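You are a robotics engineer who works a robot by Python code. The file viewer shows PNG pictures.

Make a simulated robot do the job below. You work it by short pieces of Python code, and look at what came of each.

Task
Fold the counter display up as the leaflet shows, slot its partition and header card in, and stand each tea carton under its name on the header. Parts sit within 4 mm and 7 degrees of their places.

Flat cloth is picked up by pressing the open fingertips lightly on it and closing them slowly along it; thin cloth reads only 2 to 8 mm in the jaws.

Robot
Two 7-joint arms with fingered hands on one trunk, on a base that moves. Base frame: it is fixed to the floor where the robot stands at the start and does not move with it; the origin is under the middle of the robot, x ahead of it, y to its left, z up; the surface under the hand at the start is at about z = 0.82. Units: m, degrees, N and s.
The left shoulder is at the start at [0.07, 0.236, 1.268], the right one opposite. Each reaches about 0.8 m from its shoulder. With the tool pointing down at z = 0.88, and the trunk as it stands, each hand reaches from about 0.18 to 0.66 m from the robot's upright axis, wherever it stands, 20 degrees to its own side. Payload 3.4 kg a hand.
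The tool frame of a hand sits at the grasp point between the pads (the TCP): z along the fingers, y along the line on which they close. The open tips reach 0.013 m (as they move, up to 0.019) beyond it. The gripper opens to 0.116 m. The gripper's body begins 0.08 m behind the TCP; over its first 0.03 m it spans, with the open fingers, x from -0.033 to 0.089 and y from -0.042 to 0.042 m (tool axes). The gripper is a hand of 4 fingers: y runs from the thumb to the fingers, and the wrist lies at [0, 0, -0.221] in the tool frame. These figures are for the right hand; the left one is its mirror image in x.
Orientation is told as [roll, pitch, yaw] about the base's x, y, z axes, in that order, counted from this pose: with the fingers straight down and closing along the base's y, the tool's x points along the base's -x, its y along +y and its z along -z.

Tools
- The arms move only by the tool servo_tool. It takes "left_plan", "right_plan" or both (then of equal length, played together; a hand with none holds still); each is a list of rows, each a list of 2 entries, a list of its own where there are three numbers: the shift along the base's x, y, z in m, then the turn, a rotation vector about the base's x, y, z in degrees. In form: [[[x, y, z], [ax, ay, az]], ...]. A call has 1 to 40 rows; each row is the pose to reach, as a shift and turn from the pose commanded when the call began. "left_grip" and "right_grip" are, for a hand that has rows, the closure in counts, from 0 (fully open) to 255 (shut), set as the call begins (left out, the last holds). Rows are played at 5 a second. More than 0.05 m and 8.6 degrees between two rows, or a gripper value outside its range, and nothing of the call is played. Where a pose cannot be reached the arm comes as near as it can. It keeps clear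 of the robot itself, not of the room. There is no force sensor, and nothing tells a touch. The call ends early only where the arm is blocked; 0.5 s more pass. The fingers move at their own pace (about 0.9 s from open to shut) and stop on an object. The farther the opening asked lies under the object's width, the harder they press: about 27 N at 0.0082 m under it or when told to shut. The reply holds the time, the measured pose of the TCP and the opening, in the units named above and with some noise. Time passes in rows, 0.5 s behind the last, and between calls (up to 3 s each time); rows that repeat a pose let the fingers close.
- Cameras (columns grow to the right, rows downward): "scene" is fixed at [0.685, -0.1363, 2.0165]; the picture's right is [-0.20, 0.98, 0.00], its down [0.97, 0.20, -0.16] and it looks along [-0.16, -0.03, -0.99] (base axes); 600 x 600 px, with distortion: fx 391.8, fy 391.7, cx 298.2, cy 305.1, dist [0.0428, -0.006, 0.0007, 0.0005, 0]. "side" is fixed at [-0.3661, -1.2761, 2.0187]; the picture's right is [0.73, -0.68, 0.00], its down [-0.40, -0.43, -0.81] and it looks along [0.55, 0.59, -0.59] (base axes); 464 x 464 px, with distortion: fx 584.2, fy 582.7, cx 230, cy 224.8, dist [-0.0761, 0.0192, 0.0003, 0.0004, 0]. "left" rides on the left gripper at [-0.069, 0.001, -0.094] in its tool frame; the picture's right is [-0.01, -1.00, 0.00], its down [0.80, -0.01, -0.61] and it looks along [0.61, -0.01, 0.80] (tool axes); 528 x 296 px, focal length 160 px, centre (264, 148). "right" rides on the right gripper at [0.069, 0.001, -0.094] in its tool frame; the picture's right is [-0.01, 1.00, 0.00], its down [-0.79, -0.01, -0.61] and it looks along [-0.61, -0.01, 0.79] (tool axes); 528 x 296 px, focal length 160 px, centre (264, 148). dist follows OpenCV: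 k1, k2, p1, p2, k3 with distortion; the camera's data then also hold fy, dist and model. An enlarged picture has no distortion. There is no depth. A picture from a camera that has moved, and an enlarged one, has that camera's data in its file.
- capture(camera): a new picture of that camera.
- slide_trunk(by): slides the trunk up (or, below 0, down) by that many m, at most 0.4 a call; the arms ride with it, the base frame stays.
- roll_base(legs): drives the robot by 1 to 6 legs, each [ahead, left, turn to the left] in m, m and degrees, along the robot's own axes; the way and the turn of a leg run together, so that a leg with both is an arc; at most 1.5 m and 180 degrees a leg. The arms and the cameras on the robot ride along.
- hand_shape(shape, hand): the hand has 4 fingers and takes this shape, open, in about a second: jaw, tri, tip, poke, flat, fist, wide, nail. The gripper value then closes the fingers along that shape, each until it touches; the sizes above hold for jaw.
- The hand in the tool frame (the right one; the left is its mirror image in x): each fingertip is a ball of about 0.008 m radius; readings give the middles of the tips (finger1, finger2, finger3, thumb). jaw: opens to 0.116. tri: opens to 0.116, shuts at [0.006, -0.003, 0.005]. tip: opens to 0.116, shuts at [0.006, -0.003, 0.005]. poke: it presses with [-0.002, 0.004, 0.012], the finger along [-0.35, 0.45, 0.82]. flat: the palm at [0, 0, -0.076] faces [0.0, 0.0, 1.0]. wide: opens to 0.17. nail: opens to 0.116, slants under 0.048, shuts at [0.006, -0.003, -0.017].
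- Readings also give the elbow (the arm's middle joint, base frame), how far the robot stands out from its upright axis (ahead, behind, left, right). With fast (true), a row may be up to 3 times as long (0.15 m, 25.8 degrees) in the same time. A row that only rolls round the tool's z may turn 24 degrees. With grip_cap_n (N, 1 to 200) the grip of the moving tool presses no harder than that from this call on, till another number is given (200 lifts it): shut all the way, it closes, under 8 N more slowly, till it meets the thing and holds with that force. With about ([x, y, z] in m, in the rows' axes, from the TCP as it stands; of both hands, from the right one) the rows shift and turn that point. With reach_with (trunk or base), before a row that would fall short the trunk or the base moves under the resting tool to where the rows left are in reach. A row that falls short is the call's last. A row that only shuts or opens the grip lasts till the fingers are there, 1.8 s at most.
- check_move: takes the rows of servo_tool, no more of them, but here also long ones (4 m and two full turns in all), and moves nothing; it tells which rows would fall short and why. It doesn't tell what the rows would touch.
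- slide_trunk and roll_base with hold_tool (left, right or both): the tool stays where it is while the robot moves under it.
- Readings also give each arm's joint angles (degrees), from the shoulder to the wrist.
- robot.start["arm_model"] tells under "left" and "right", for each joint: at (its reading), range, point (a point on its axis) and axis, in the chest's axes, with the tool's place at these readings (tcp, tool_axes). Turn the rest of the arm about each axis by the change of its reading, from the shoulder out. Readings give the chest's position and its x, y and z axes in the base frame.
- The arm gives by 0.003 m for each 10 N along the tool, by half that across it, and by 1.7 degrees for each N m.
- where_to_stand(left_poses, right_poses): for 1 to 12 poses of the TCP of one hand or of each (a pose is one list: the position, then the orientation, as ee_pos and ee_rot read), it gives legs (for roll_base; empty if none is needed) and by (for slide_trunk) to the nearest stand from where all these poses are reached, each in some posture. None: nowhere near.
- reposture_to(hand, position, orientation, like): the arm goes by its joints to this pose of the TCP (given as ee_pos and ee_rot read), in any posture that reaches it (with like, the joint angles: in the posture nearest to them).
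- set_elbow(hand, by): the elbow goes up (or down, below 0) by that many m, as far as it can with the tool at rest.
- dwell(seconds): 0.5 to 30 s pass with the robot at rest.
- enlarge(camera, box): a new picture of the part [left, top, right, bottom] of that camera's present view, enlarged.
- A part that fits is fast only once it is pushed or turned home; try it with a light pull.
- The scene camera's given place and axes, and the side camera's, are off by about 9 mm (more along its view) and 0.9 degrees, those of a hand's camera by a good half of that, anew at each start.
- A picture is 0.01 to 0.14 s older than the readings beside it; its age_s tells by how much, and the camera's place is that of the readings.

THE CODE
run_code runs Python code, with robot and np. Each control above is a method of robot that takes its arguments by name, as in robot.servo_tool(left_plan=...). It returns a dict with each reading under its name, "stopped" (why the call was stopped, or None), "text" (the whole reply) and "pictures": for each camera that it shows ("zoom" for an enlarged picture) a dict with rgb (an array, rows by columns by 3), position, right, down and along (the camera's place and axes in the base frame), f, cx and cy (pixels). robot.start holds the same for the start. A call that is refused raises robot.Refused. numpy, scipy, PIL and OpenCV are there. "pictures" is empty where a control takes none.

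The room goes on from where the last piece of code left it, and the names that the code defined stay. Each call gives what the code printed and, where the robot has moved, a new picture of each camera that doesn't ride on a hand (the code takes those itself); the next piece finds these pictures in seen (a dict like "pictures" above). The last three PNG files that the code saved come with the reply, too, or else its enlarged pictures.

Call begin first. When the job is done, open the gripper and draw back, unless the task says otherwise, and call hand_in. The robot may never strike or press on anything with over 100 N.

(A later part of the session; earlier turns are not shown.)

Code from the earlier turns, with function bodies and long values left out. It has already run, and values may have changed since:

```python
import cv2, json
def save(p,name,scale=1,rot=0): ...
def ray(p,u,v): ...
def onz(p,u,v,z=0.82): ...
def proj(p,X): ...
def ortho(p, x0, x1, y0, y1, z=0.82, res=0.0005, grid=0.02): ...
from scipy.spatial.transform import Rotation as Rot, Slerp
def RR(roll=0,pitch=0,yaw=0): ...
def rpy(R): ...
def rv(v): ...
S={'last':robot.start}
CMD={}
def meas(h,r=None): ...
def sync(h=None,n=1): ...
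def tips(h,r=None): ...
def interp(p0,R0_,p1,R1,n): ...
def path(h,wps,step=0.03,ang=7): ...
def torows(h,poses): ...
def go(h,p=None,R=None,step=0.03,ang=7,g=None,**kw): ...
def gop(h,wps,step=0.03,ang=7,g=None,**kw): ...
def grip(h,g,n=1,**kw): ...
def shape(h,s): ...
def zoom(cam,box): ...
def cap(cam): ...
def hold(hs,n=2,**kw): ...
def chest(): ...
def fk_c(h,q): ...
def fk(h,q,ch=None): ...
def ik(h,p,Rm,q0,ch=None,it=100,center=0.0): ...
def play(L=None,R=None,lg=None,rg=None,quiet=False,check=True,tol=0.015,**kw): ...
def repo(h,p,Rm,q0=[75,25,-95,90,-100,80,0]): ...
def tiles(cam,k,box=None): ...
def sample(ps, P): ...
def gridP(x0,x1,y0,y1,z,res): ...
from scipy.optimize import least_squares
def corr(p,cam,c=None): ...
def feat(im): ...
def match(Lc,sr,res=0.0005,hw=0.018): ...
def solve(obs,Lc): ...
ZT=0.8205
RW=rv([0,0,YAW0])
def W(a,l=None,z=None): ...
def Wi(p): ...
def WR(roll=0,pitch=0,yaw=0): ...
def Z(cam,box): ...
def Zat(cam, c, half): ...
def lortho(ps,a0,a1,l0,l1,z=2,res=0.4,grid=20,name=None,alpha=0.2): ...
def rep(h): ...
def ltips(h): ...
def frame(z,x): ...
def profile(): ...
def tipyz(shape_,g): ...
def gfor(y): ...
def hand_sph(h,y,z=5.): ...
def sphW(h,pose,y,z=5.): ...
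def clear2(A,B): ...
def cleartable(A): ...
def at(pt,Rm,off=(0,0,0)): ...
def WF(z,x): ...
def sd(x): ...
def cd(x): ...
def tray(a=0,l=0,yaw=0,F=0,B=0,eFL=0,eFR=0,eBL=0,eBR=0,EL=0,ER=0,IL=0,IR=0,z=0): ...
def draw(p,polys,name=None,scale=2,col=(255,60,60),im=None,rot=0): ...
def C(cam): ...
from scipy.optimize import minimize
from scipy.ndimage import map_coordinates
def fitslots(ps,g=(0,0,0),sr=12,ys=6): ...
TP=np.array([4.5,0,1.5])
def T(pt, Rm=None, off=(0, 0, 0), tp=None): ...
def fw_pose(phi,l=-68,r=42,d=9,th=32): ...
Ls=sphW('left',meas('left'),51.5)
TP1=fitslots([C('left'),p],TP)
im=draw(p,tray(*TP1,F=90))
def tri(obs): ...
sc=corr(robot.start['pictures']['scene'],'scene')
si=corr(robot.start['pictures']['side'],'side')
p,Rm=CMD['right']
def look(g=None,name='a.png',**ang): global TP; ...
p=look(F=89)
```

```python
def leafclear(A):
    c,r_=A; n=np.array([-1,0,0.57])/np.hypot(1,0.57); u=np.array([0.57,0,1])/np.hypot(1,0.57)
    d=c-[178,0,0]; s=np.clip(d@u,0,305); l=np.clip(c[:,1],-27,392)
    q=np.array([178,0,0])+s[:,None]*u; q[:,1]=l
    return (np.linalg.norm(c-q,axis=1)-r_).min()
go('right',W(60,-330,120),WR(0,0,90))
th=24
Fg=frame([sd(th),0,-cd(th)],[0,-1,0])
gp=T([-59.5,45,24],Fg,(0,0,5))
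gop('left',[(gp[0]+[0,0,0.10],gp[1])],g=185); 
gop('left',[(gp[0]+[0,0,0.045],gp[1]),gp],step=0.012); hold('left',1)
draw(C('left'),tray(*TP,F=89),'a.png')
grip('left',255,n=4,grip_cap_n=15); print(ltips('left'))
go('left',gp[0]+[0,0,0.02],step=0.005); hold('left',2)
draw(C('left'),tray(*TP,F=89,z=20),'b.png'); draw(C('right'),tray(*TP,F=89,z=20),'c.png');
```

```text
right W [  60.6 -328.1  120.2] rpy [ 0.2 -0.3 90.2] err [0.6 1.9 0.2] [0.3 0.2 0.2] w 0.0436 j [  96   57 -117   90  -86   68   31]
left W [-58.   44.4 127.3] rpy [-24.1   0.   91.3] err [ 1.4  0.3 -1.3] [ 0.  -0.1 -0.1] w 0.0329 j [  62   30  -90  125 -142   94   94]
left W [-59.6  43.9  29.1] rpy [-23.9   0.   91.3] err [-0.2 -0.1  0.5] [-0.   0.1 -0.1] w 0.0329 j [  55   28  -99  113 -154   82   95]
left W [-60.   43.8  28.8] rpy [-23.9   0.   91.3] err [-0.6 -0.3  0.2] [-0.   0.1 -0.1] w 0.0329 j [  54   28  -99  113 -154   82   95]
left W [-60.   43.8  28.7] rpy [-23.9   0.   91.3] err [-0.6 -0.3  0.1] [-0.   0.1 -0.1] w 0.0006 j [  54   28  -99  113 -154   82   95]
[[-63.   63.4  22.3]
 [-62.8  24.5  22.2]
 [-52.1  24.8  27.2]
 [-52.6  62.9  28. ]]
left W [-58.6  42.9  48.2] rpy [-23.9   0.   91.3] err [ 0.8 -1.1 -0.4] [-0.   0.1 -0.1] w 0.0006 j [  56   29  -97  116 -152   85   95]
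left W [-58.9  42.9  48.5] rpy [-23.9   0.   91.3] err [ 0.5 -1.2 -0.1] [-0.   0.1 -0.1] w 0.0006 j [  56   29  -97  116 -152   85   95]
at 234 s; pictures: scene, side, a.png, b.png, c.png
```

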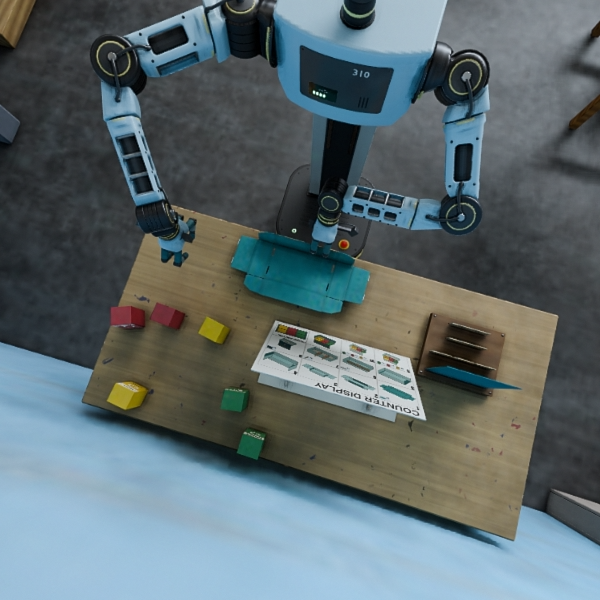

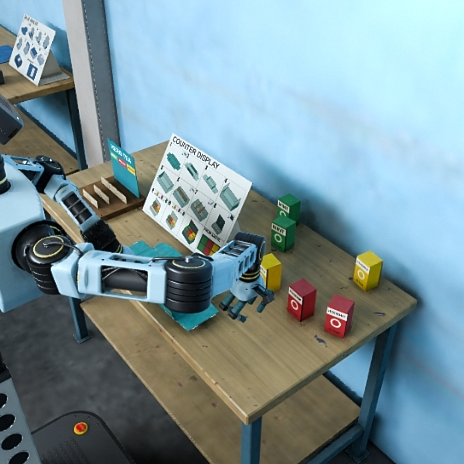

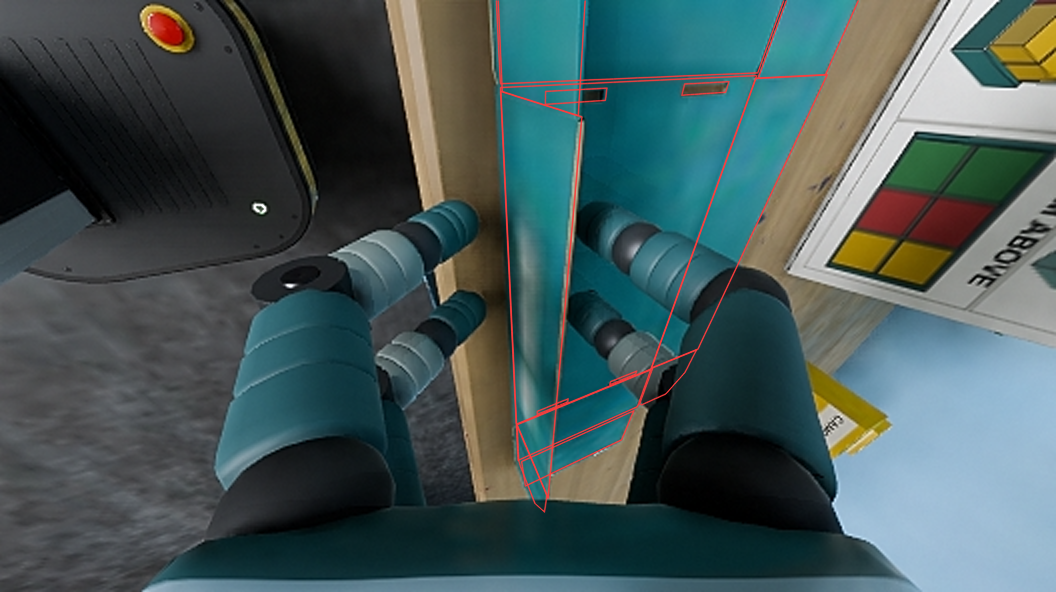

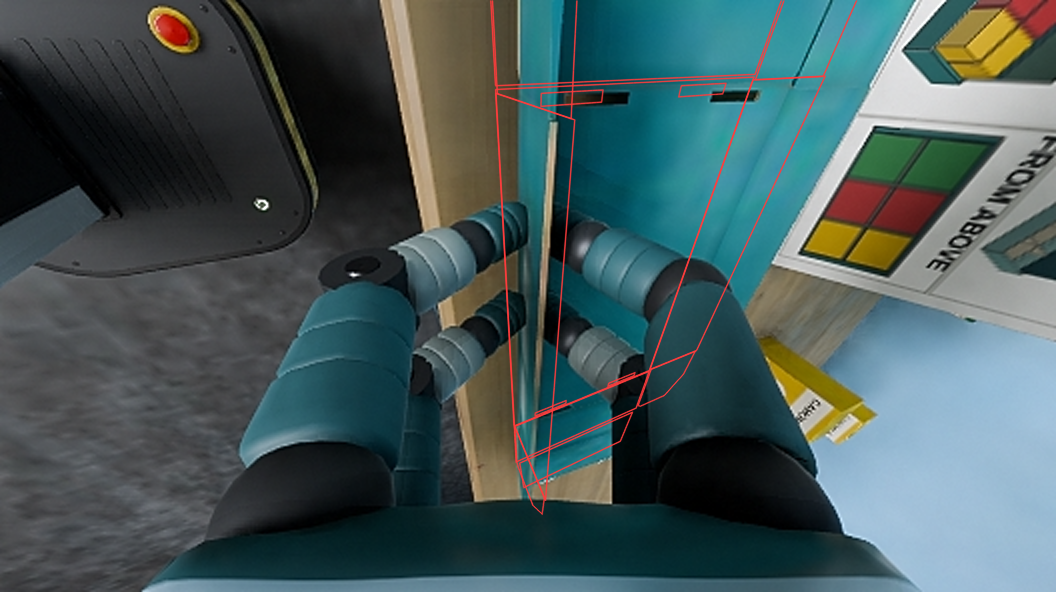

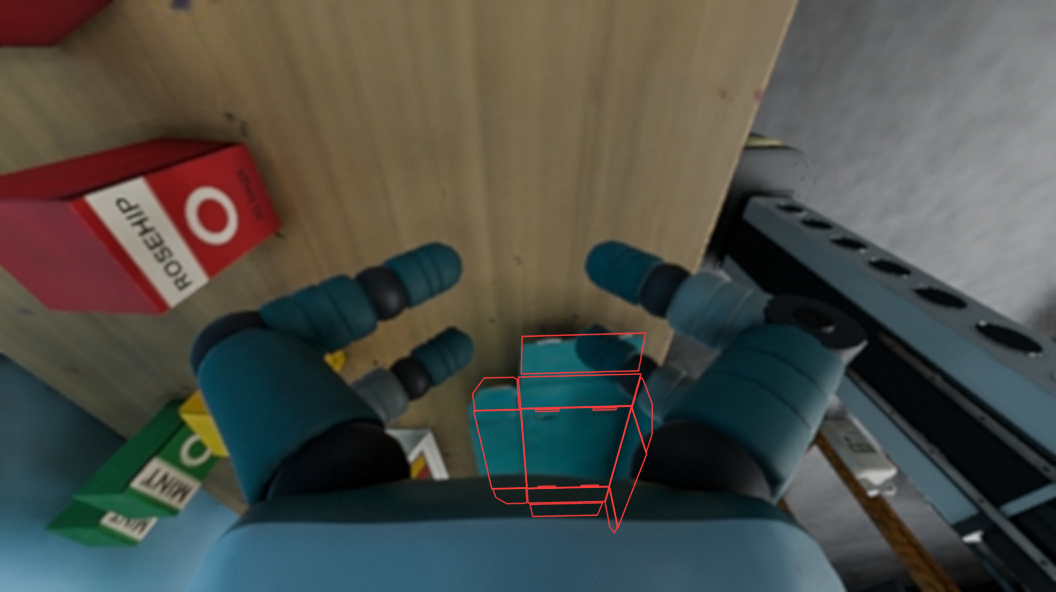

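```python
ps=Zat('scene',[0,0,40],230); pl=C('left')
def xf(polys,x):
    Rm=Rot.from_euler('xyz',x[3:6],degrees=True).as_matrix()
    return {k:v@Rm.T+x[:3] for k,v in polys.items()}
def tealmap(p,s=1.0):
    im=p['rgb'].astype(np.float32); t=np.clip(((im[...,1]+im[...,2])/2-im[...,0])/(im.sum(-1)/3+25),-0.05,0.6)
    return cv2.GaussianBlur(t,(0,0),s)
save(ps,'a.png',1.8)
pz=Z('left',[264,0,440,99]); save(pz,'b.png',2)
```

```text
at 234 s; pictures: a.png, b.png
```

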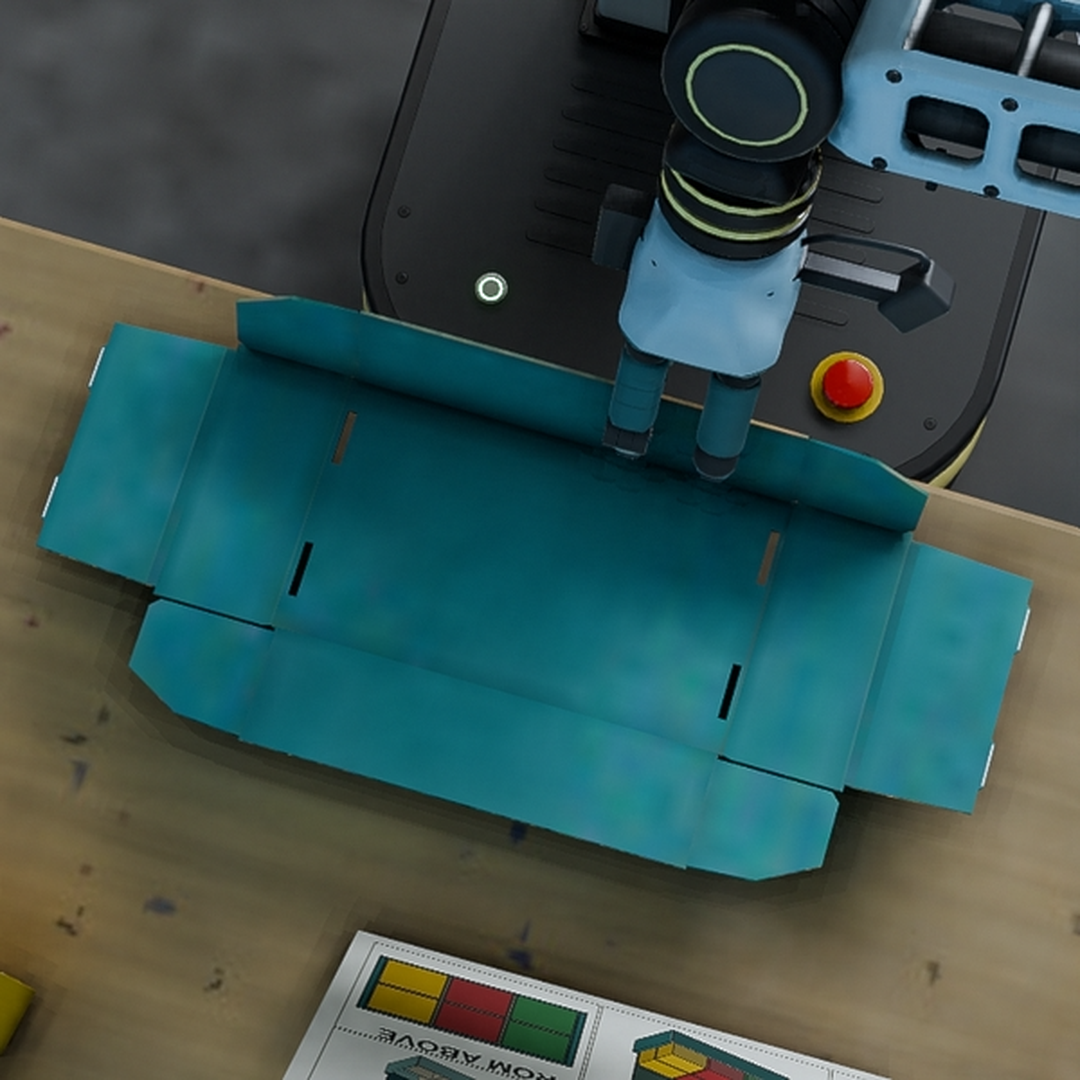

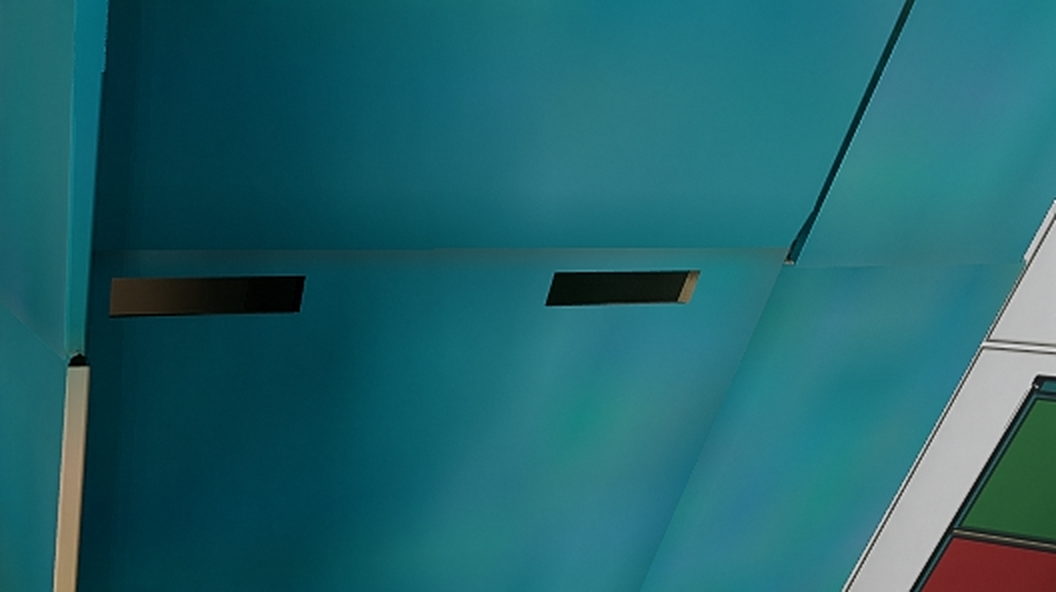

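```python
def px(u,v,s): return np.array([(u+0.5)/s-0.5,(v+0.5)/s-0.5])
def pnp(obs,x0=np.zeros(6)):
    def res(x):
        Rm=Rot.from_euler('xyz',x[3:6],degrees=True).as_matrix(); o=[]
        for p,uv,X in obs:
            Xw=W(Rm@np.array(X,float)+x[:3]); o.append((proj(p,Xw)[0]-uv)*((Xw-p['position'])@p['along'])/p['f']*1000)
        return np.concatenate(o)
    s=least_squares(res,x0); print('pnp',s.x.round(1),'rms',s.fun.std().round(2)); return s.x
obs=[(ps,px(345,437,1.8),[-31,-95.4,2]),(ps,px(301,568,1.8),[31,-95.4,2]),(ps,px(769,559,1.8),[-31,95.4,2]),(ps,px(730,691,1.8),[31,95.4,2]),(ps,px(239,739,1.8),[110.5,-98,2]),(ps,px(686,868,1.8),[110.5,98,2]),
(pz,px(110,298,2),[-43.4,95.4,2]),(pz,px(303,294,2),[-18.6,95.4,2]),(pz,px(550,289,2),[18.6,95.4,2]),(pz,px(696,287,2),[43.4,95.4,2]),(pz,px(1024,262,2),[110.5,98,2])]
x=pnp(obs); print(xf(tray(),x)['B'].round(1)); print(xf(tray(),x)['base'].round(1))
def bw_pose(phi,l=-62,r=42,d=9,th=20,tp=None):
    a=59.5+r*cd(phi)+d*sd(phi); z=1+r*sd(phi)-d*cd(phi)
    return T([a,l,z],frame([-sd(th),0,-cd(th)],[0,-1,0]),(0,-27.5,-15),tp)
for phi in [24,90,130]:
    ps_=bw_pose(phi,tp=(-15,0,0)); q,e,m=ik('right',ps_[0],ps_[1],S['last']['right_joint angles'],center=0.3); A=sphW('right',ps_,27.5,-15)
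    print(phi,q.round(0),round(e,4),leafclear(A).round(0),cleartable(A).round(1))
```

```text
pnp [ 7.9  0.  26.2  1.1 -4.7  0. ] rms 0.28
[[ 67.3 -98.   30.5]
 [ 67.   98.   34.1]
 [117.8  98.   38.3]
 [118.1 -98.   34.7]]
[[-51.3 -99.   20.7]
 [-51.6  99.   24.4]
 [ 67.   99.   34.2]
 [ 67.3 -99.   30.5]]
24 [ 65. -11. -90.  11. -92.  85.  23.] 0.0023 49.0 1.9
90 [ 70.  10. -97.  54. -86.  84.  44.] 0.0 93.0 35.0
130 [ 70.  15. -98.  65. -87.  82.  51.] 0.0 116.0 31.0
at 234 s; pictures: none, as the robot has not moved
```

```python
def moved(pose,shift=(0,0,0),rot=(0,0,0),about=None):
    p,Rm=pose; Rr=RW@rv(rot)@RW.T; c=p if about is None else W(about)
    return (c+Rr@(p-c)+RW@np.array(shift,float)/1000,Rr@Rm)
l0=CMD['left']
l1=moved(l0,(-56,0,-12),(0,-6,0),about=(-51.5,45,22.5))
l2=moved(l1,(23,0,0))
Fh=frame([-sd(20),0,-cd(20)],[0,-1,0])
hk=at([74,-62,23],RW@Fh,(0,-27.5,-15))
print(clear2(sphW('left',l2,5),sphW('right',hk,27.5,-15)))
print(robot.check_move(left_plan=torows('left',[l1,l2]),right_plan=torows('right',[moved(hk,(0,0,70)),hk]))['text'])
```

```text
87.59822315267856
every row is in reach
left fingertips at the last pose, as now bent (base frame): [[0.291, -0.124, 0.85], [0.288, -0.162, 0.85], [0.298, -0.162, 0.856], [0.302, -0.125, 0.856]]
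right fingertips at the last pose, as now bent (base frame): [[0.397, -0.279, 0.862], [0.401, -0.241, 0.863], [0.452, -0.246, 0.844], [0.448, -0.284, 0.844]]
at 234 s; pictures: scene, side
```

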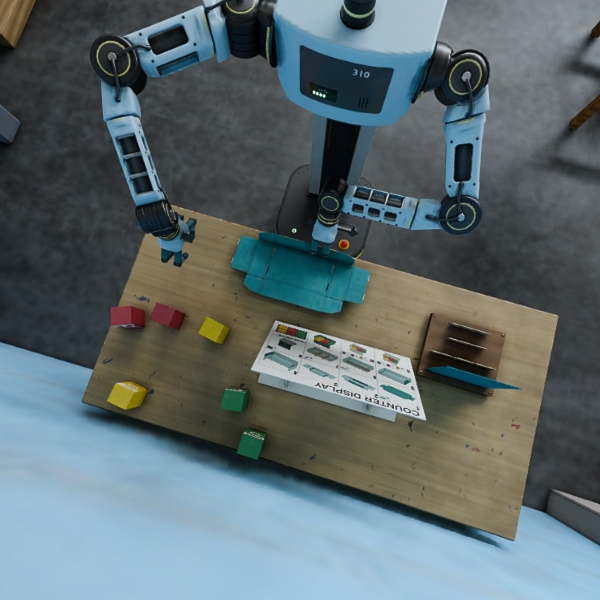

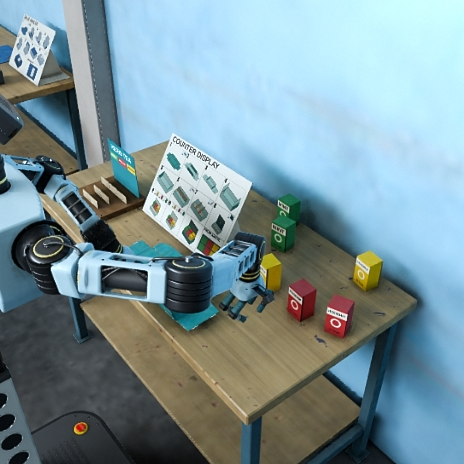

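```python
gop('left',[l1],step=0.01,ang=2)
gop('right',[moved(hk,(0,0,70))]); gop('right',[moved(hk,(0,0,2))],step=0.012); hold('right',1)
save(C('right'),'a.png',2)
play(L=path('left',[l2],step=0.005),R=path('right',[hk])); hold(['left','right'],1)
save(C('right'),'b.png',2); save(Zat('side',[20,-60,30],130),'c.png',2)
```

```text
left W [-116.6   44.2   36.5] rpy [-29.9   0.1  91.2] err [1.5 0.2 0.9] [ 0.   0.1 -0.2] w 0.0008 j [  56   26 -110  123 -164   90  109]
right W [ 44.1 -63.2  90.2] rpy [20.  -0.1 90.1] err [ 1.  -1.2  1.9] [0.1 0.  0.1] w 0.0436 j [  82    8 -108   54  -70   84   43]
right W [ 43.7 -61.6  21.2] rpy [20.  -0.1 90. ] err [0.7 0.4 0.9] [ 0.1 -0.   0. ] w 0.0436 j [  73    2 -110   40  -72   80   36]
right W [ 43.7 -61.6  21.4] rpy [20.  -0.2 90. ] err [0.7 0.4 1.1] [ 0.2 -0.   0. ] w 0.0436 j [  73    2 -110   40  -72   80   36]
left W [-93.1  46.5  35.1] rpy [-29.9   0.2  91.2] err [ 2.   2.5 -0.5] [-0.1  0.1 -0.2] w 0.0007 j [  61   26 -112  121 -160   86  110]
right W [ 43.4 -61.3  19.2] rpy [20.  -0.2 90.1] err [0.4 0.7 0.9] [0.2 0.  0.1] w 0.0436 j [  73    1 -110   39  -72   80   36]
left W [-95.4  44.5  35.1] rpy [-29.9   0.2  91.2] err [-0.3  0.5 -0.5] [-0.1  0.1 -0.2] w 0.0007 j [  61   26 -112  120 -160   86  110]
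right W [ 43.4 -61.3  19.2] rpy [20.  -0.2 90.1] err [0.4 0.7 0.9] [0.2 0.  0.1] w 0.0436 j [  73    1 -110   39  -72   80   36]
at 244 s; pictures: scene, side, a.png, b.png, c.png
```

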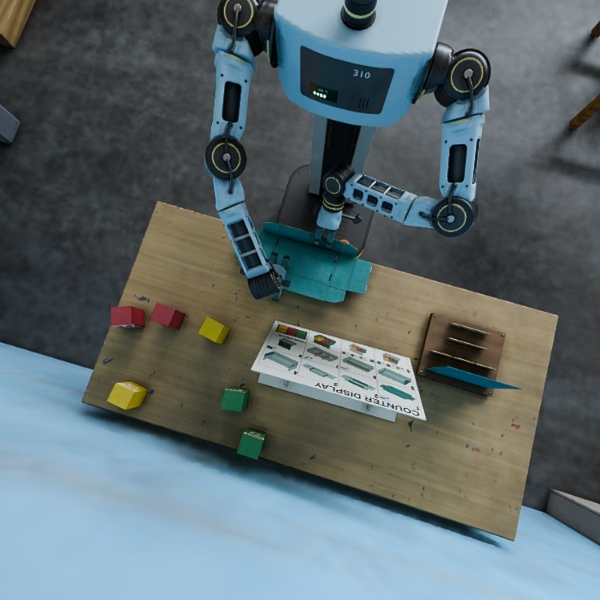

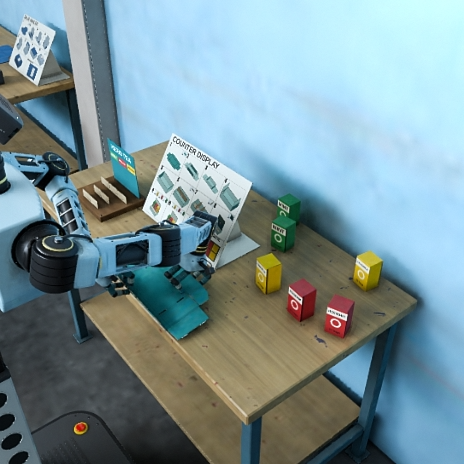

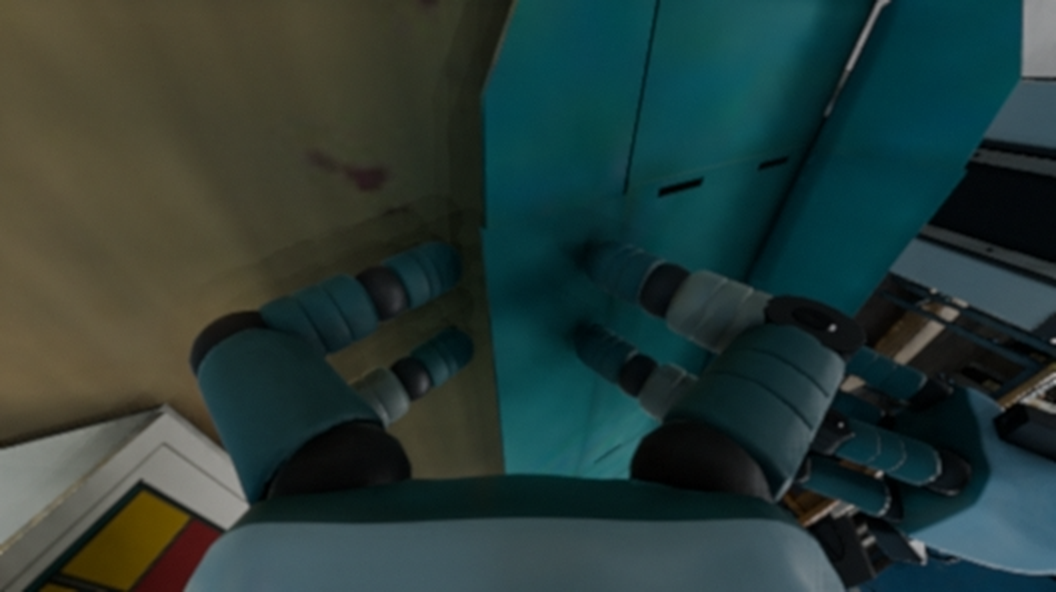

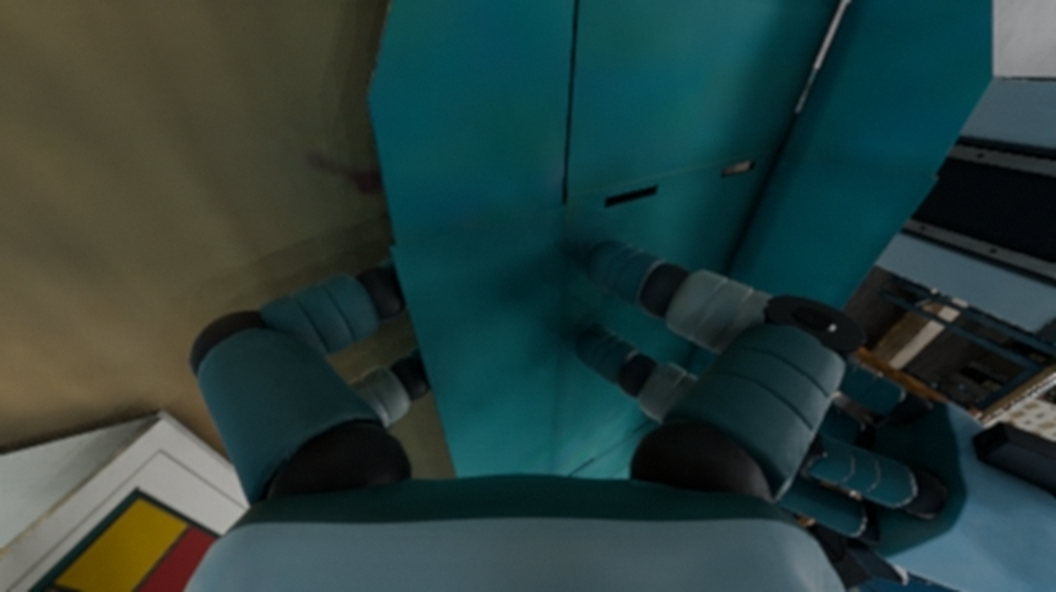

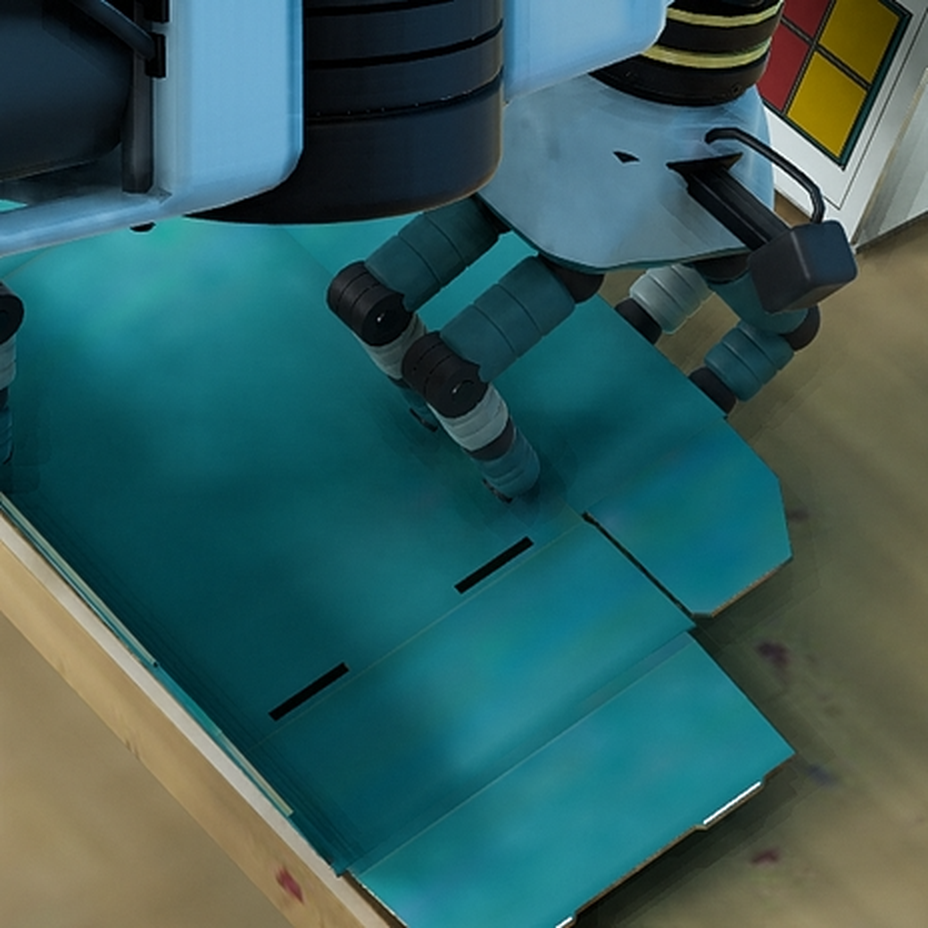

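```python
l3=moved(l2,(7,0,-7),(0,3,0),about=(-84.5,45,10))
hk2=moved(hk,(5,0,-10))
play(L=path('left',[l3],step=0.002,ang=1),R=path('right',[hk2],step=0.002)); hold(['left','right'],1)
grip('left',185,n=3)
p,Rm=CMD['left']; gop('left',[(p+[0,0,0.055],Rm)],step=0.01)
p=C('right'); pl=C('left'); save(p,'a.png',2)
go('left',W(-30,60,110),WR(0,0,0),g=64); hold('left',1)
pl=C('left'); save(pl,'b.png',2); ps=Zat('side',[-20,-60,20],130); save(ps,'c.png',2)
```

```text
left W [-87.   44.5  28.9] rpy [-27.2   0.4  91.6] err [-0.2  0.5 -0.2] [-0.3 -0.2  0.2] w 0.0007 j [  61   26 -110  118 -156   83  108]
right W [ 47.9 -62.    7.7] rpy [20.  -0.2 90.1] err [-0.1 -0.  -0.6] [0.2 0.  0.1] w 0.0436 j [  70   -2 -110   30  -72   80   32]
left W [-87.1  44.5  28.9] rpy [-27.2   0.4  91.6] err [-0.3  0.5 -0.2] [-0.3 -0.2  0.2] w 0.0008 j [  61   26 -110  118 -156   83  108]
right W [ 47.9 -62.    7.7] rpy [20.  -0.2 90.1] err [-0.1 -0.  -0.6] [0.2 0.  0.1] w 0.0436 j [  70   -2 -110   30  -72   80   32]
left W [-87.1  44.5  29. ] rpy [-27.2   0.4  91.7] err [-0.3  0.5 -0.1] [-0.3 -0.2  0.3] w 0.032 j [  61   26 -110  118 -156   83  108]
left W [-86.4  44.7  85. ] rpy [-27.   -0.1  91.6] err [0.3 0.7 0.9] [0.2 0.  0.2] w 0.032 j [  66   28 -105  126 -150   90  106]
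left W [-30.7  60.8 110.3] rpy [0. 0. 0.] err [-0.7  0.8  0.3] [ 0. -0. -0.] w 0.0859 j [  86   27 -107  104  -98   73  -12]
left W [-30.6  60.9 110.3] rpy [0. 0. 0.] err [-0.6  0.9  0.3] [ 0. -0. -0.] w 0.0859 j [  86   27 -107  104  -98   73  -12]
at 254 s; pictures: scene, side, a.png, b.png, c.png
```

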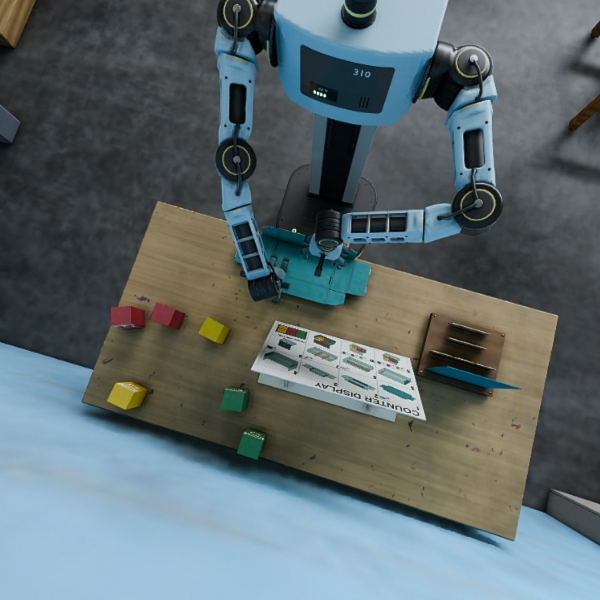

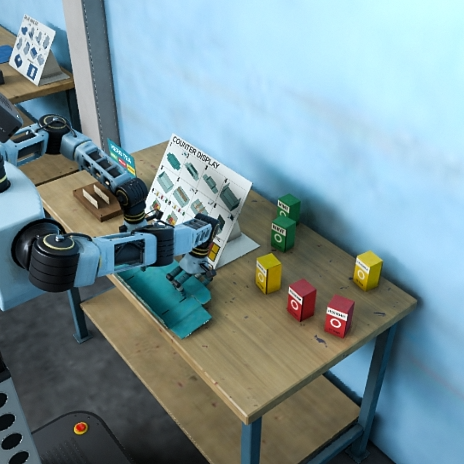

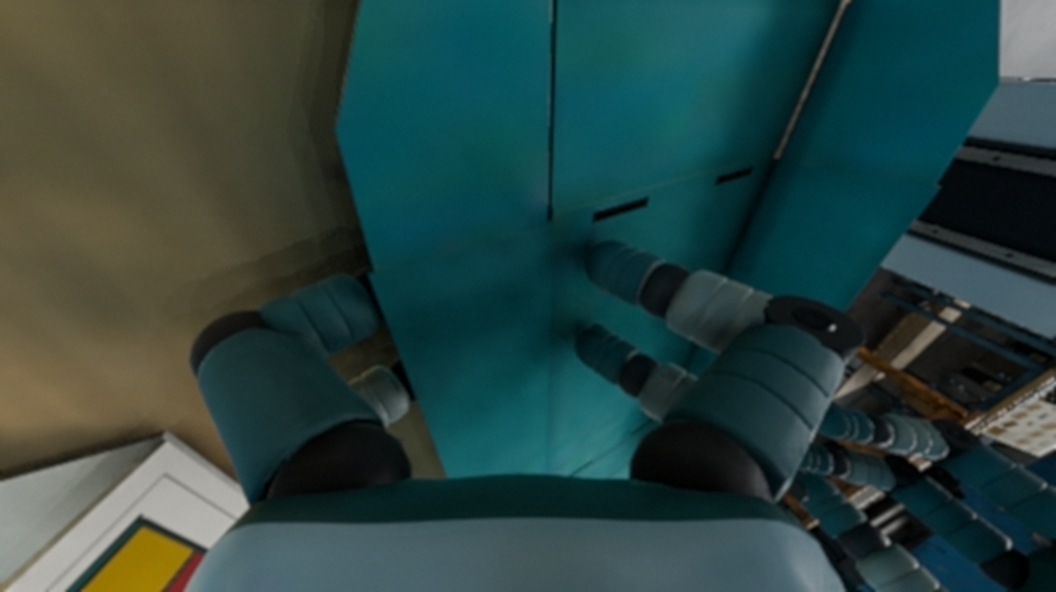

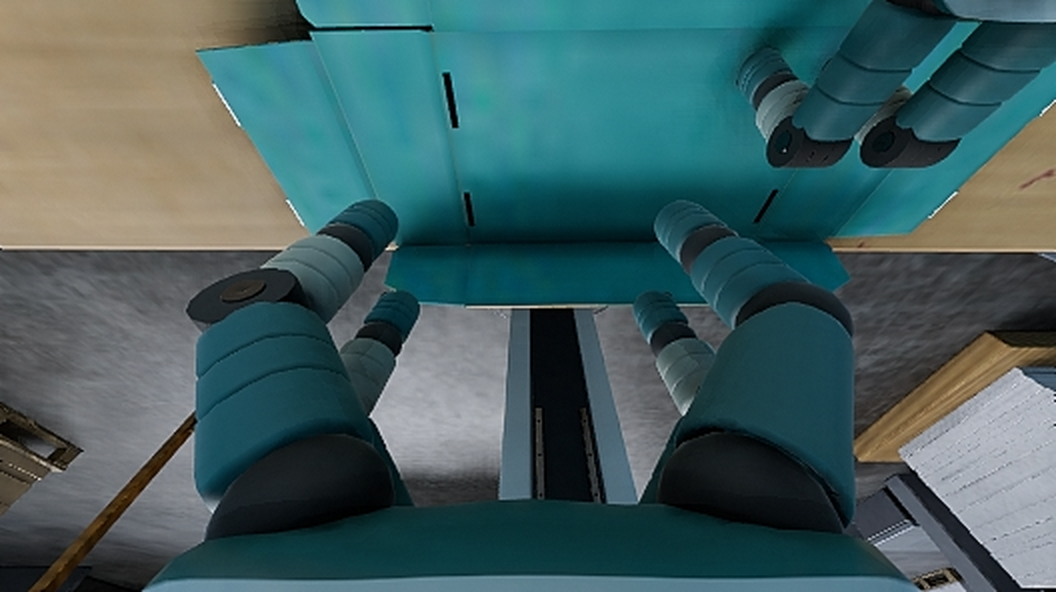

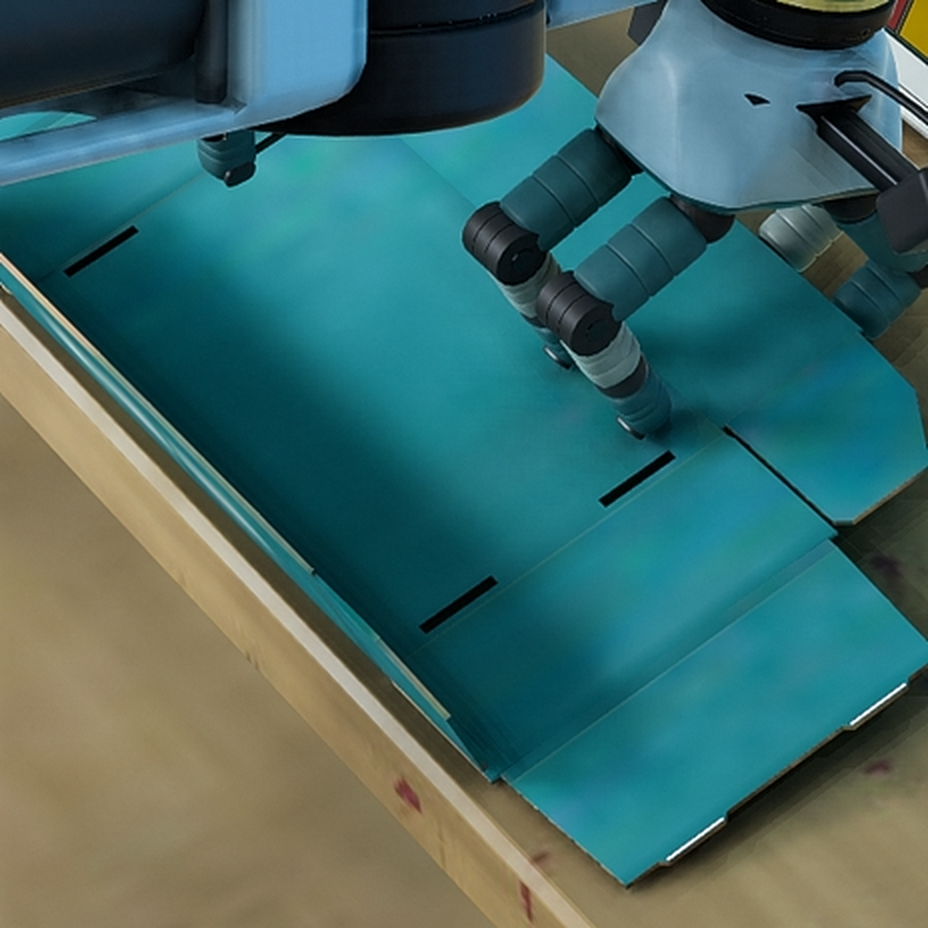

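```python
obs=[(ps,px(101,251,2),[-31,95.4,2]),(ps,px(459,605,2),[-31,-95.4,2]),(ps,px(637,479,2),[31,-95.4,2]),(pl,px(450,100,2),[31,95.4,2]),(pl,px(468,209,2),[-31,95.4,2]),(pl,px(766,206,2),[-31,-95.4,2]),(p,px(620,209,2),[31,-95.4,2]),(p,px(734,176,2),[-31,-95.4,2])]
x=pnp(obs)
def multi(pic,x,name,key,vals,keys,scale=2,**kw):
    im=draw(pic,xf(tray(**kw),x),scale=scale,col=(255,255,255))
    for v,c in zip(vals,[(255,60,60),(255,255,0),(0,255,0)]):
        t=xf(tray(**{**kw,key:v}),x); im=draw(pic,[t[k] for k in keys],name,im=im,col=c,scale=scale)
multi(ps,x,'a.png','F',[90,80,70],['F','eFR'],F=90); multi(pl,x,'b.png','F',[90,80,70],['F','eFR','eFL'],F=90)
```

```text
pnp [-15.7   2.2   9.4  -0.3  -9.5   0.8] rms 0.35
at 254 s; pictures: a.png, b.png
```

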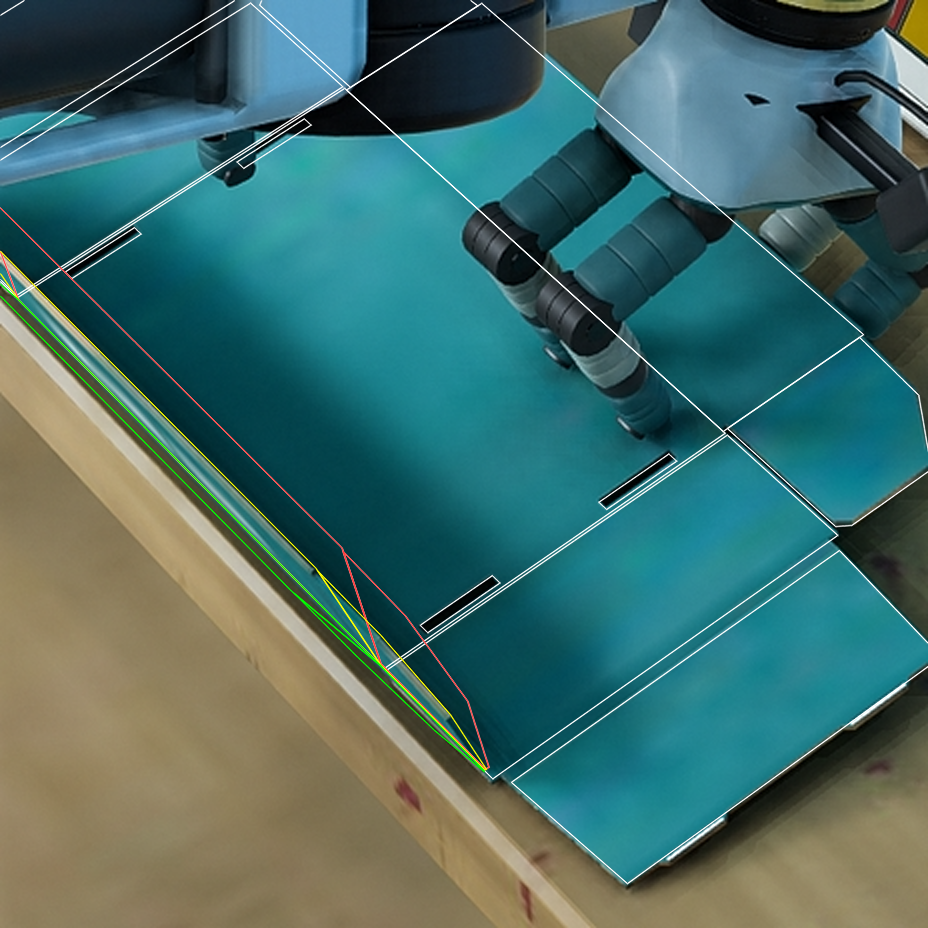

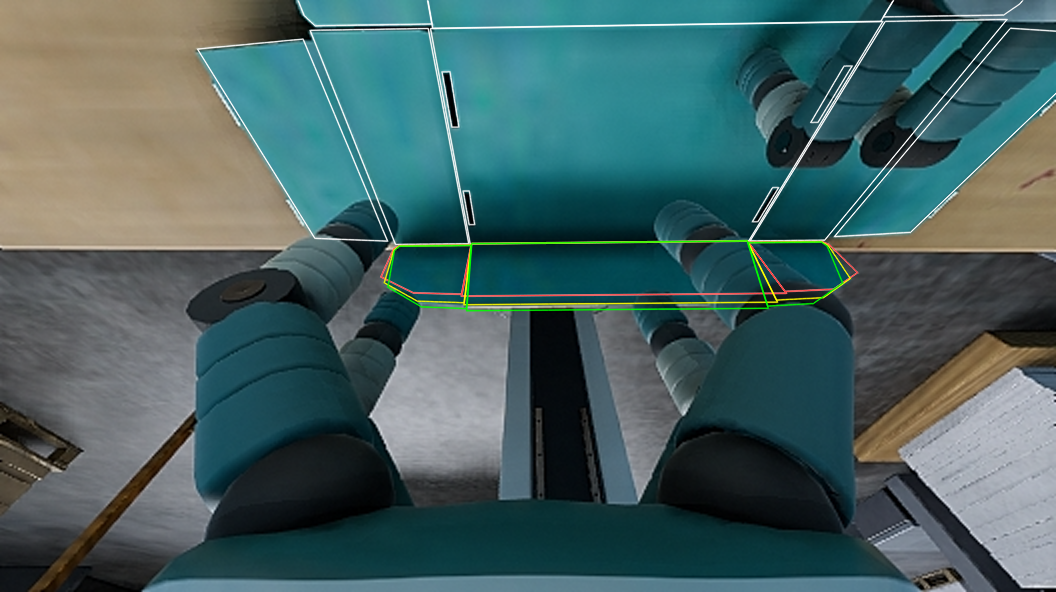

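```python
TP=np.array([-15,2.2,0.8])
hp=T([-8,40,0],RR())
def zed(pose,z): p=pose[0].copy(); p[2]=ZT+z/1000; return (p,pose[1])
print([round(clear2(sphW('left',zed(hp,14),51.5),sphW('right',bw_pose(p,l=-66,th=20-max(0,p-70)*0.15),27.5,-15)),1) for p in (30,60,90,110,132)])
gop('left',[zed(hp,35)],step=0.015); gop('left',[zed(hp,9)],step=0.002); hold('left',1); rep('right')
pl=C('left'); p=C('right'); TP=fitslots([pl,p],TP); draw(pl,tray(*TP,F=80,B=30),'a.png'); draw(p,tray(*TP,F=80,B=30),'b.png');
```

```text
[np.float64(20.5), np.float64(18.7), np.float64(13.5), np.float64(14.9), np.float64(12.6)]
left W [-24.7  42.4  34.7] rpy [0.1 0.2 0.6] err [-1.1  0.3 -0.3] [ 0.1  0.2 -0.2] w 0.0859 j [  78   20 -110   92 -104   67  -13]
left W [-22.6  42.5  13.7] rpy [-0.2 -0.2  0.5] err [1.  0.4 4.7] [-0.2 -0.2 -0.3] w 0.0883 j [  75   19 -111   89 -105   64  -14]
left W [-22.6  42.4  13.4] rpy [-0.1 -0.1  0.4] err [0.9 0.3 4.4] [-0.1 -0.1 -0.4] w 0.0855 j [  75   18 -111   89 -105   64  -14]
right W [ 48.2 -62.7   8.1] rpy [20.2 -0.3 90. ] err [ 0.2 -0.7 -0.2] [0.3 0.2 0. ] w 0.0438 j [  70   -3 -110   29  -72   80   31]
tray [-15.62   2.07   0.29] score 0.158
at 259 s; pictures: scene, side, a.png, b.png
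```

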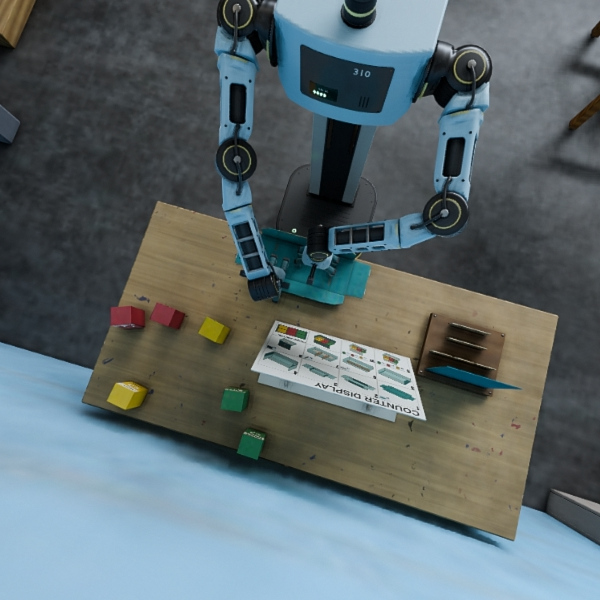

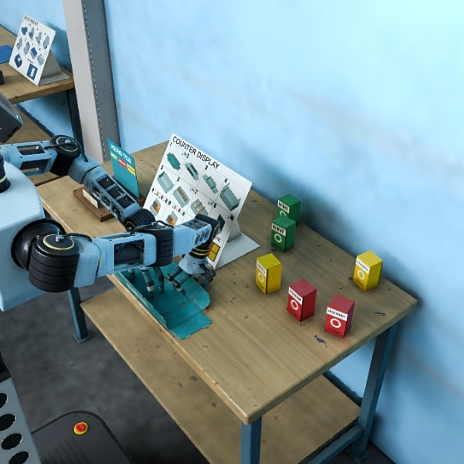

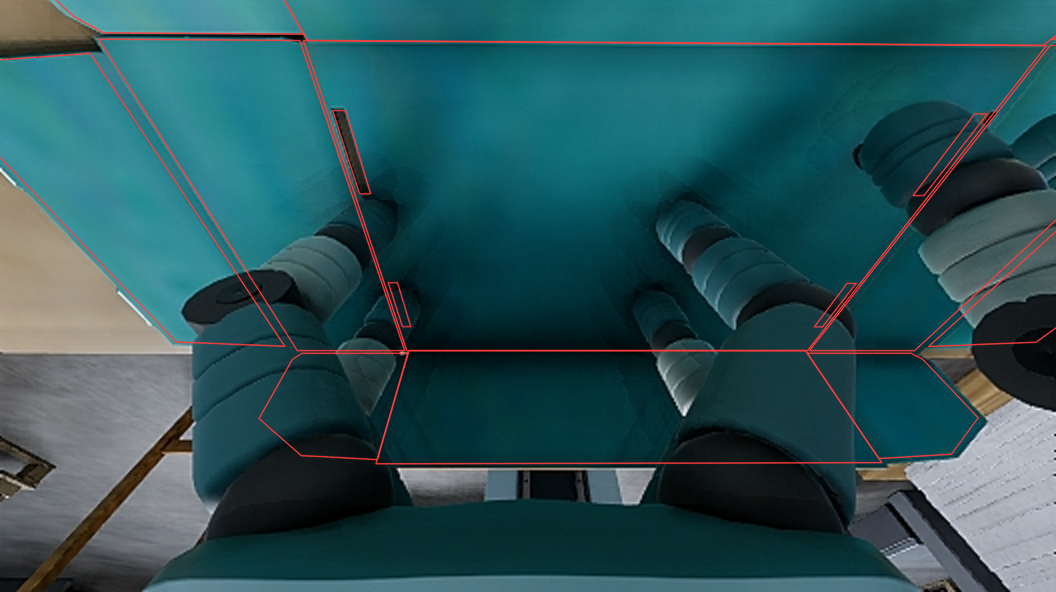

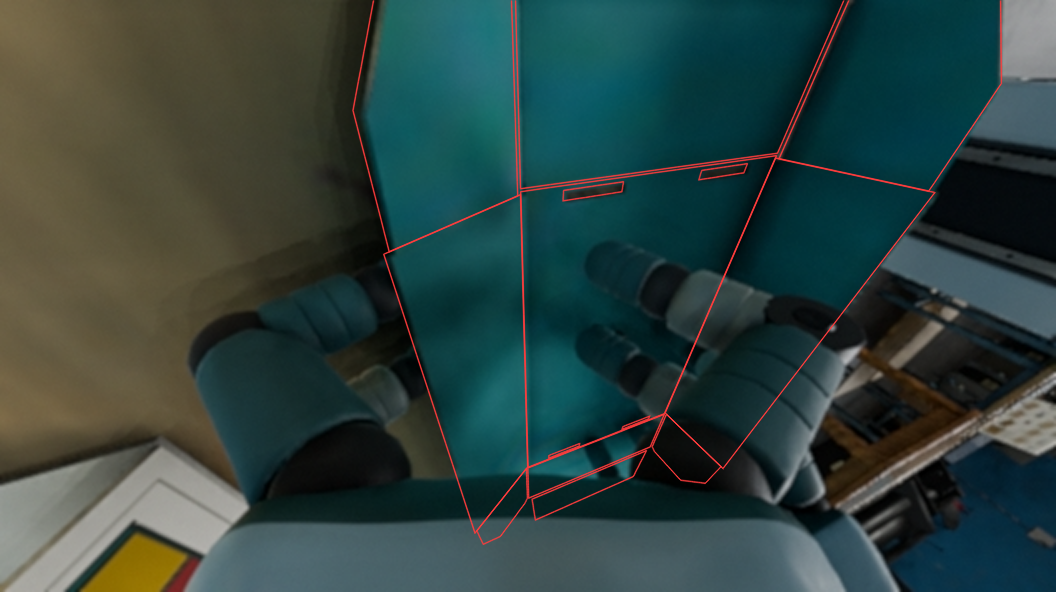

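```python
gop('left',[zed(hp,7.5)])
f=lambda p: bw_pose(p,l=-65,r=min(42,36+(p-33)*0.15),th=20-max(0,p-70)*0.15)
play(R=[f(p) for p in np.arange(36,133,6)]); hold('right',2); rep('left')
p=C('right'); TP1=fitslots([C('left'),p],TP); draw(p,tray(*TP1,F=80,B=130),'a.png')
play(R=[f(p) for p in np.arange(126,59,-6)]); hold('right',3)
p=C('right'); multi(p,np.r_[TP1[:2],0,0,0,TP1[2]],'b.png','B',[90,80,100],['B','eBR'],F=80,B=90)
```

```text
left W [-22.6  42.4  13.4] rpy [0.  0.  0.4] err [0.9 0.3 5.9] [ 0.   0.  -0.4] w 0.0849 j [  75   18 -111   88 -105   64  -14]
right W [ -7.9 -62.7  29.5] rpy [10.7 -0.1 90.3] err [-0.9  0.2  0.9] [0.1 0.  0. ] w 0.0436 j [  82   16 -117   78  -82   65   60]
right W [ -8.  -62.7  29.5] rpy [10.7 -0.1 90.3] err [-1.   0.2  0.9] [0.1 0.  0. ] w 0.0433 j [  82   16 -117   78  -81   65   60]
left W [-22.6  42.5  13.5] rpy [-0.1 -0.1  0.5] err [1.  0.4 6. ] [-0.1 -0.1 -0.3] w 0.0865 j [  76   18 -112   88 -104   64  -14]
tray [-20.22   0.18   1.66] score 0.059
right W [ 43.  -62.3  26.5] rpy [20.   0.1 90.5] err [1.9 0.3 0. ] [-0.1 -0.   0.2] w 0.0449 j [  74    2 -112   40  -71   80   36]
right W [ 43.  -62.1  26.4] rpy [20.   0.1 90.5] err [ 1.9  0.5 -0.1] [-0.1 -0.   0.2] w 0.0449 j [  74    2 -112   40  -71   80   36]
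at 269 s; pictures: scene, side, a.png, b.png
```

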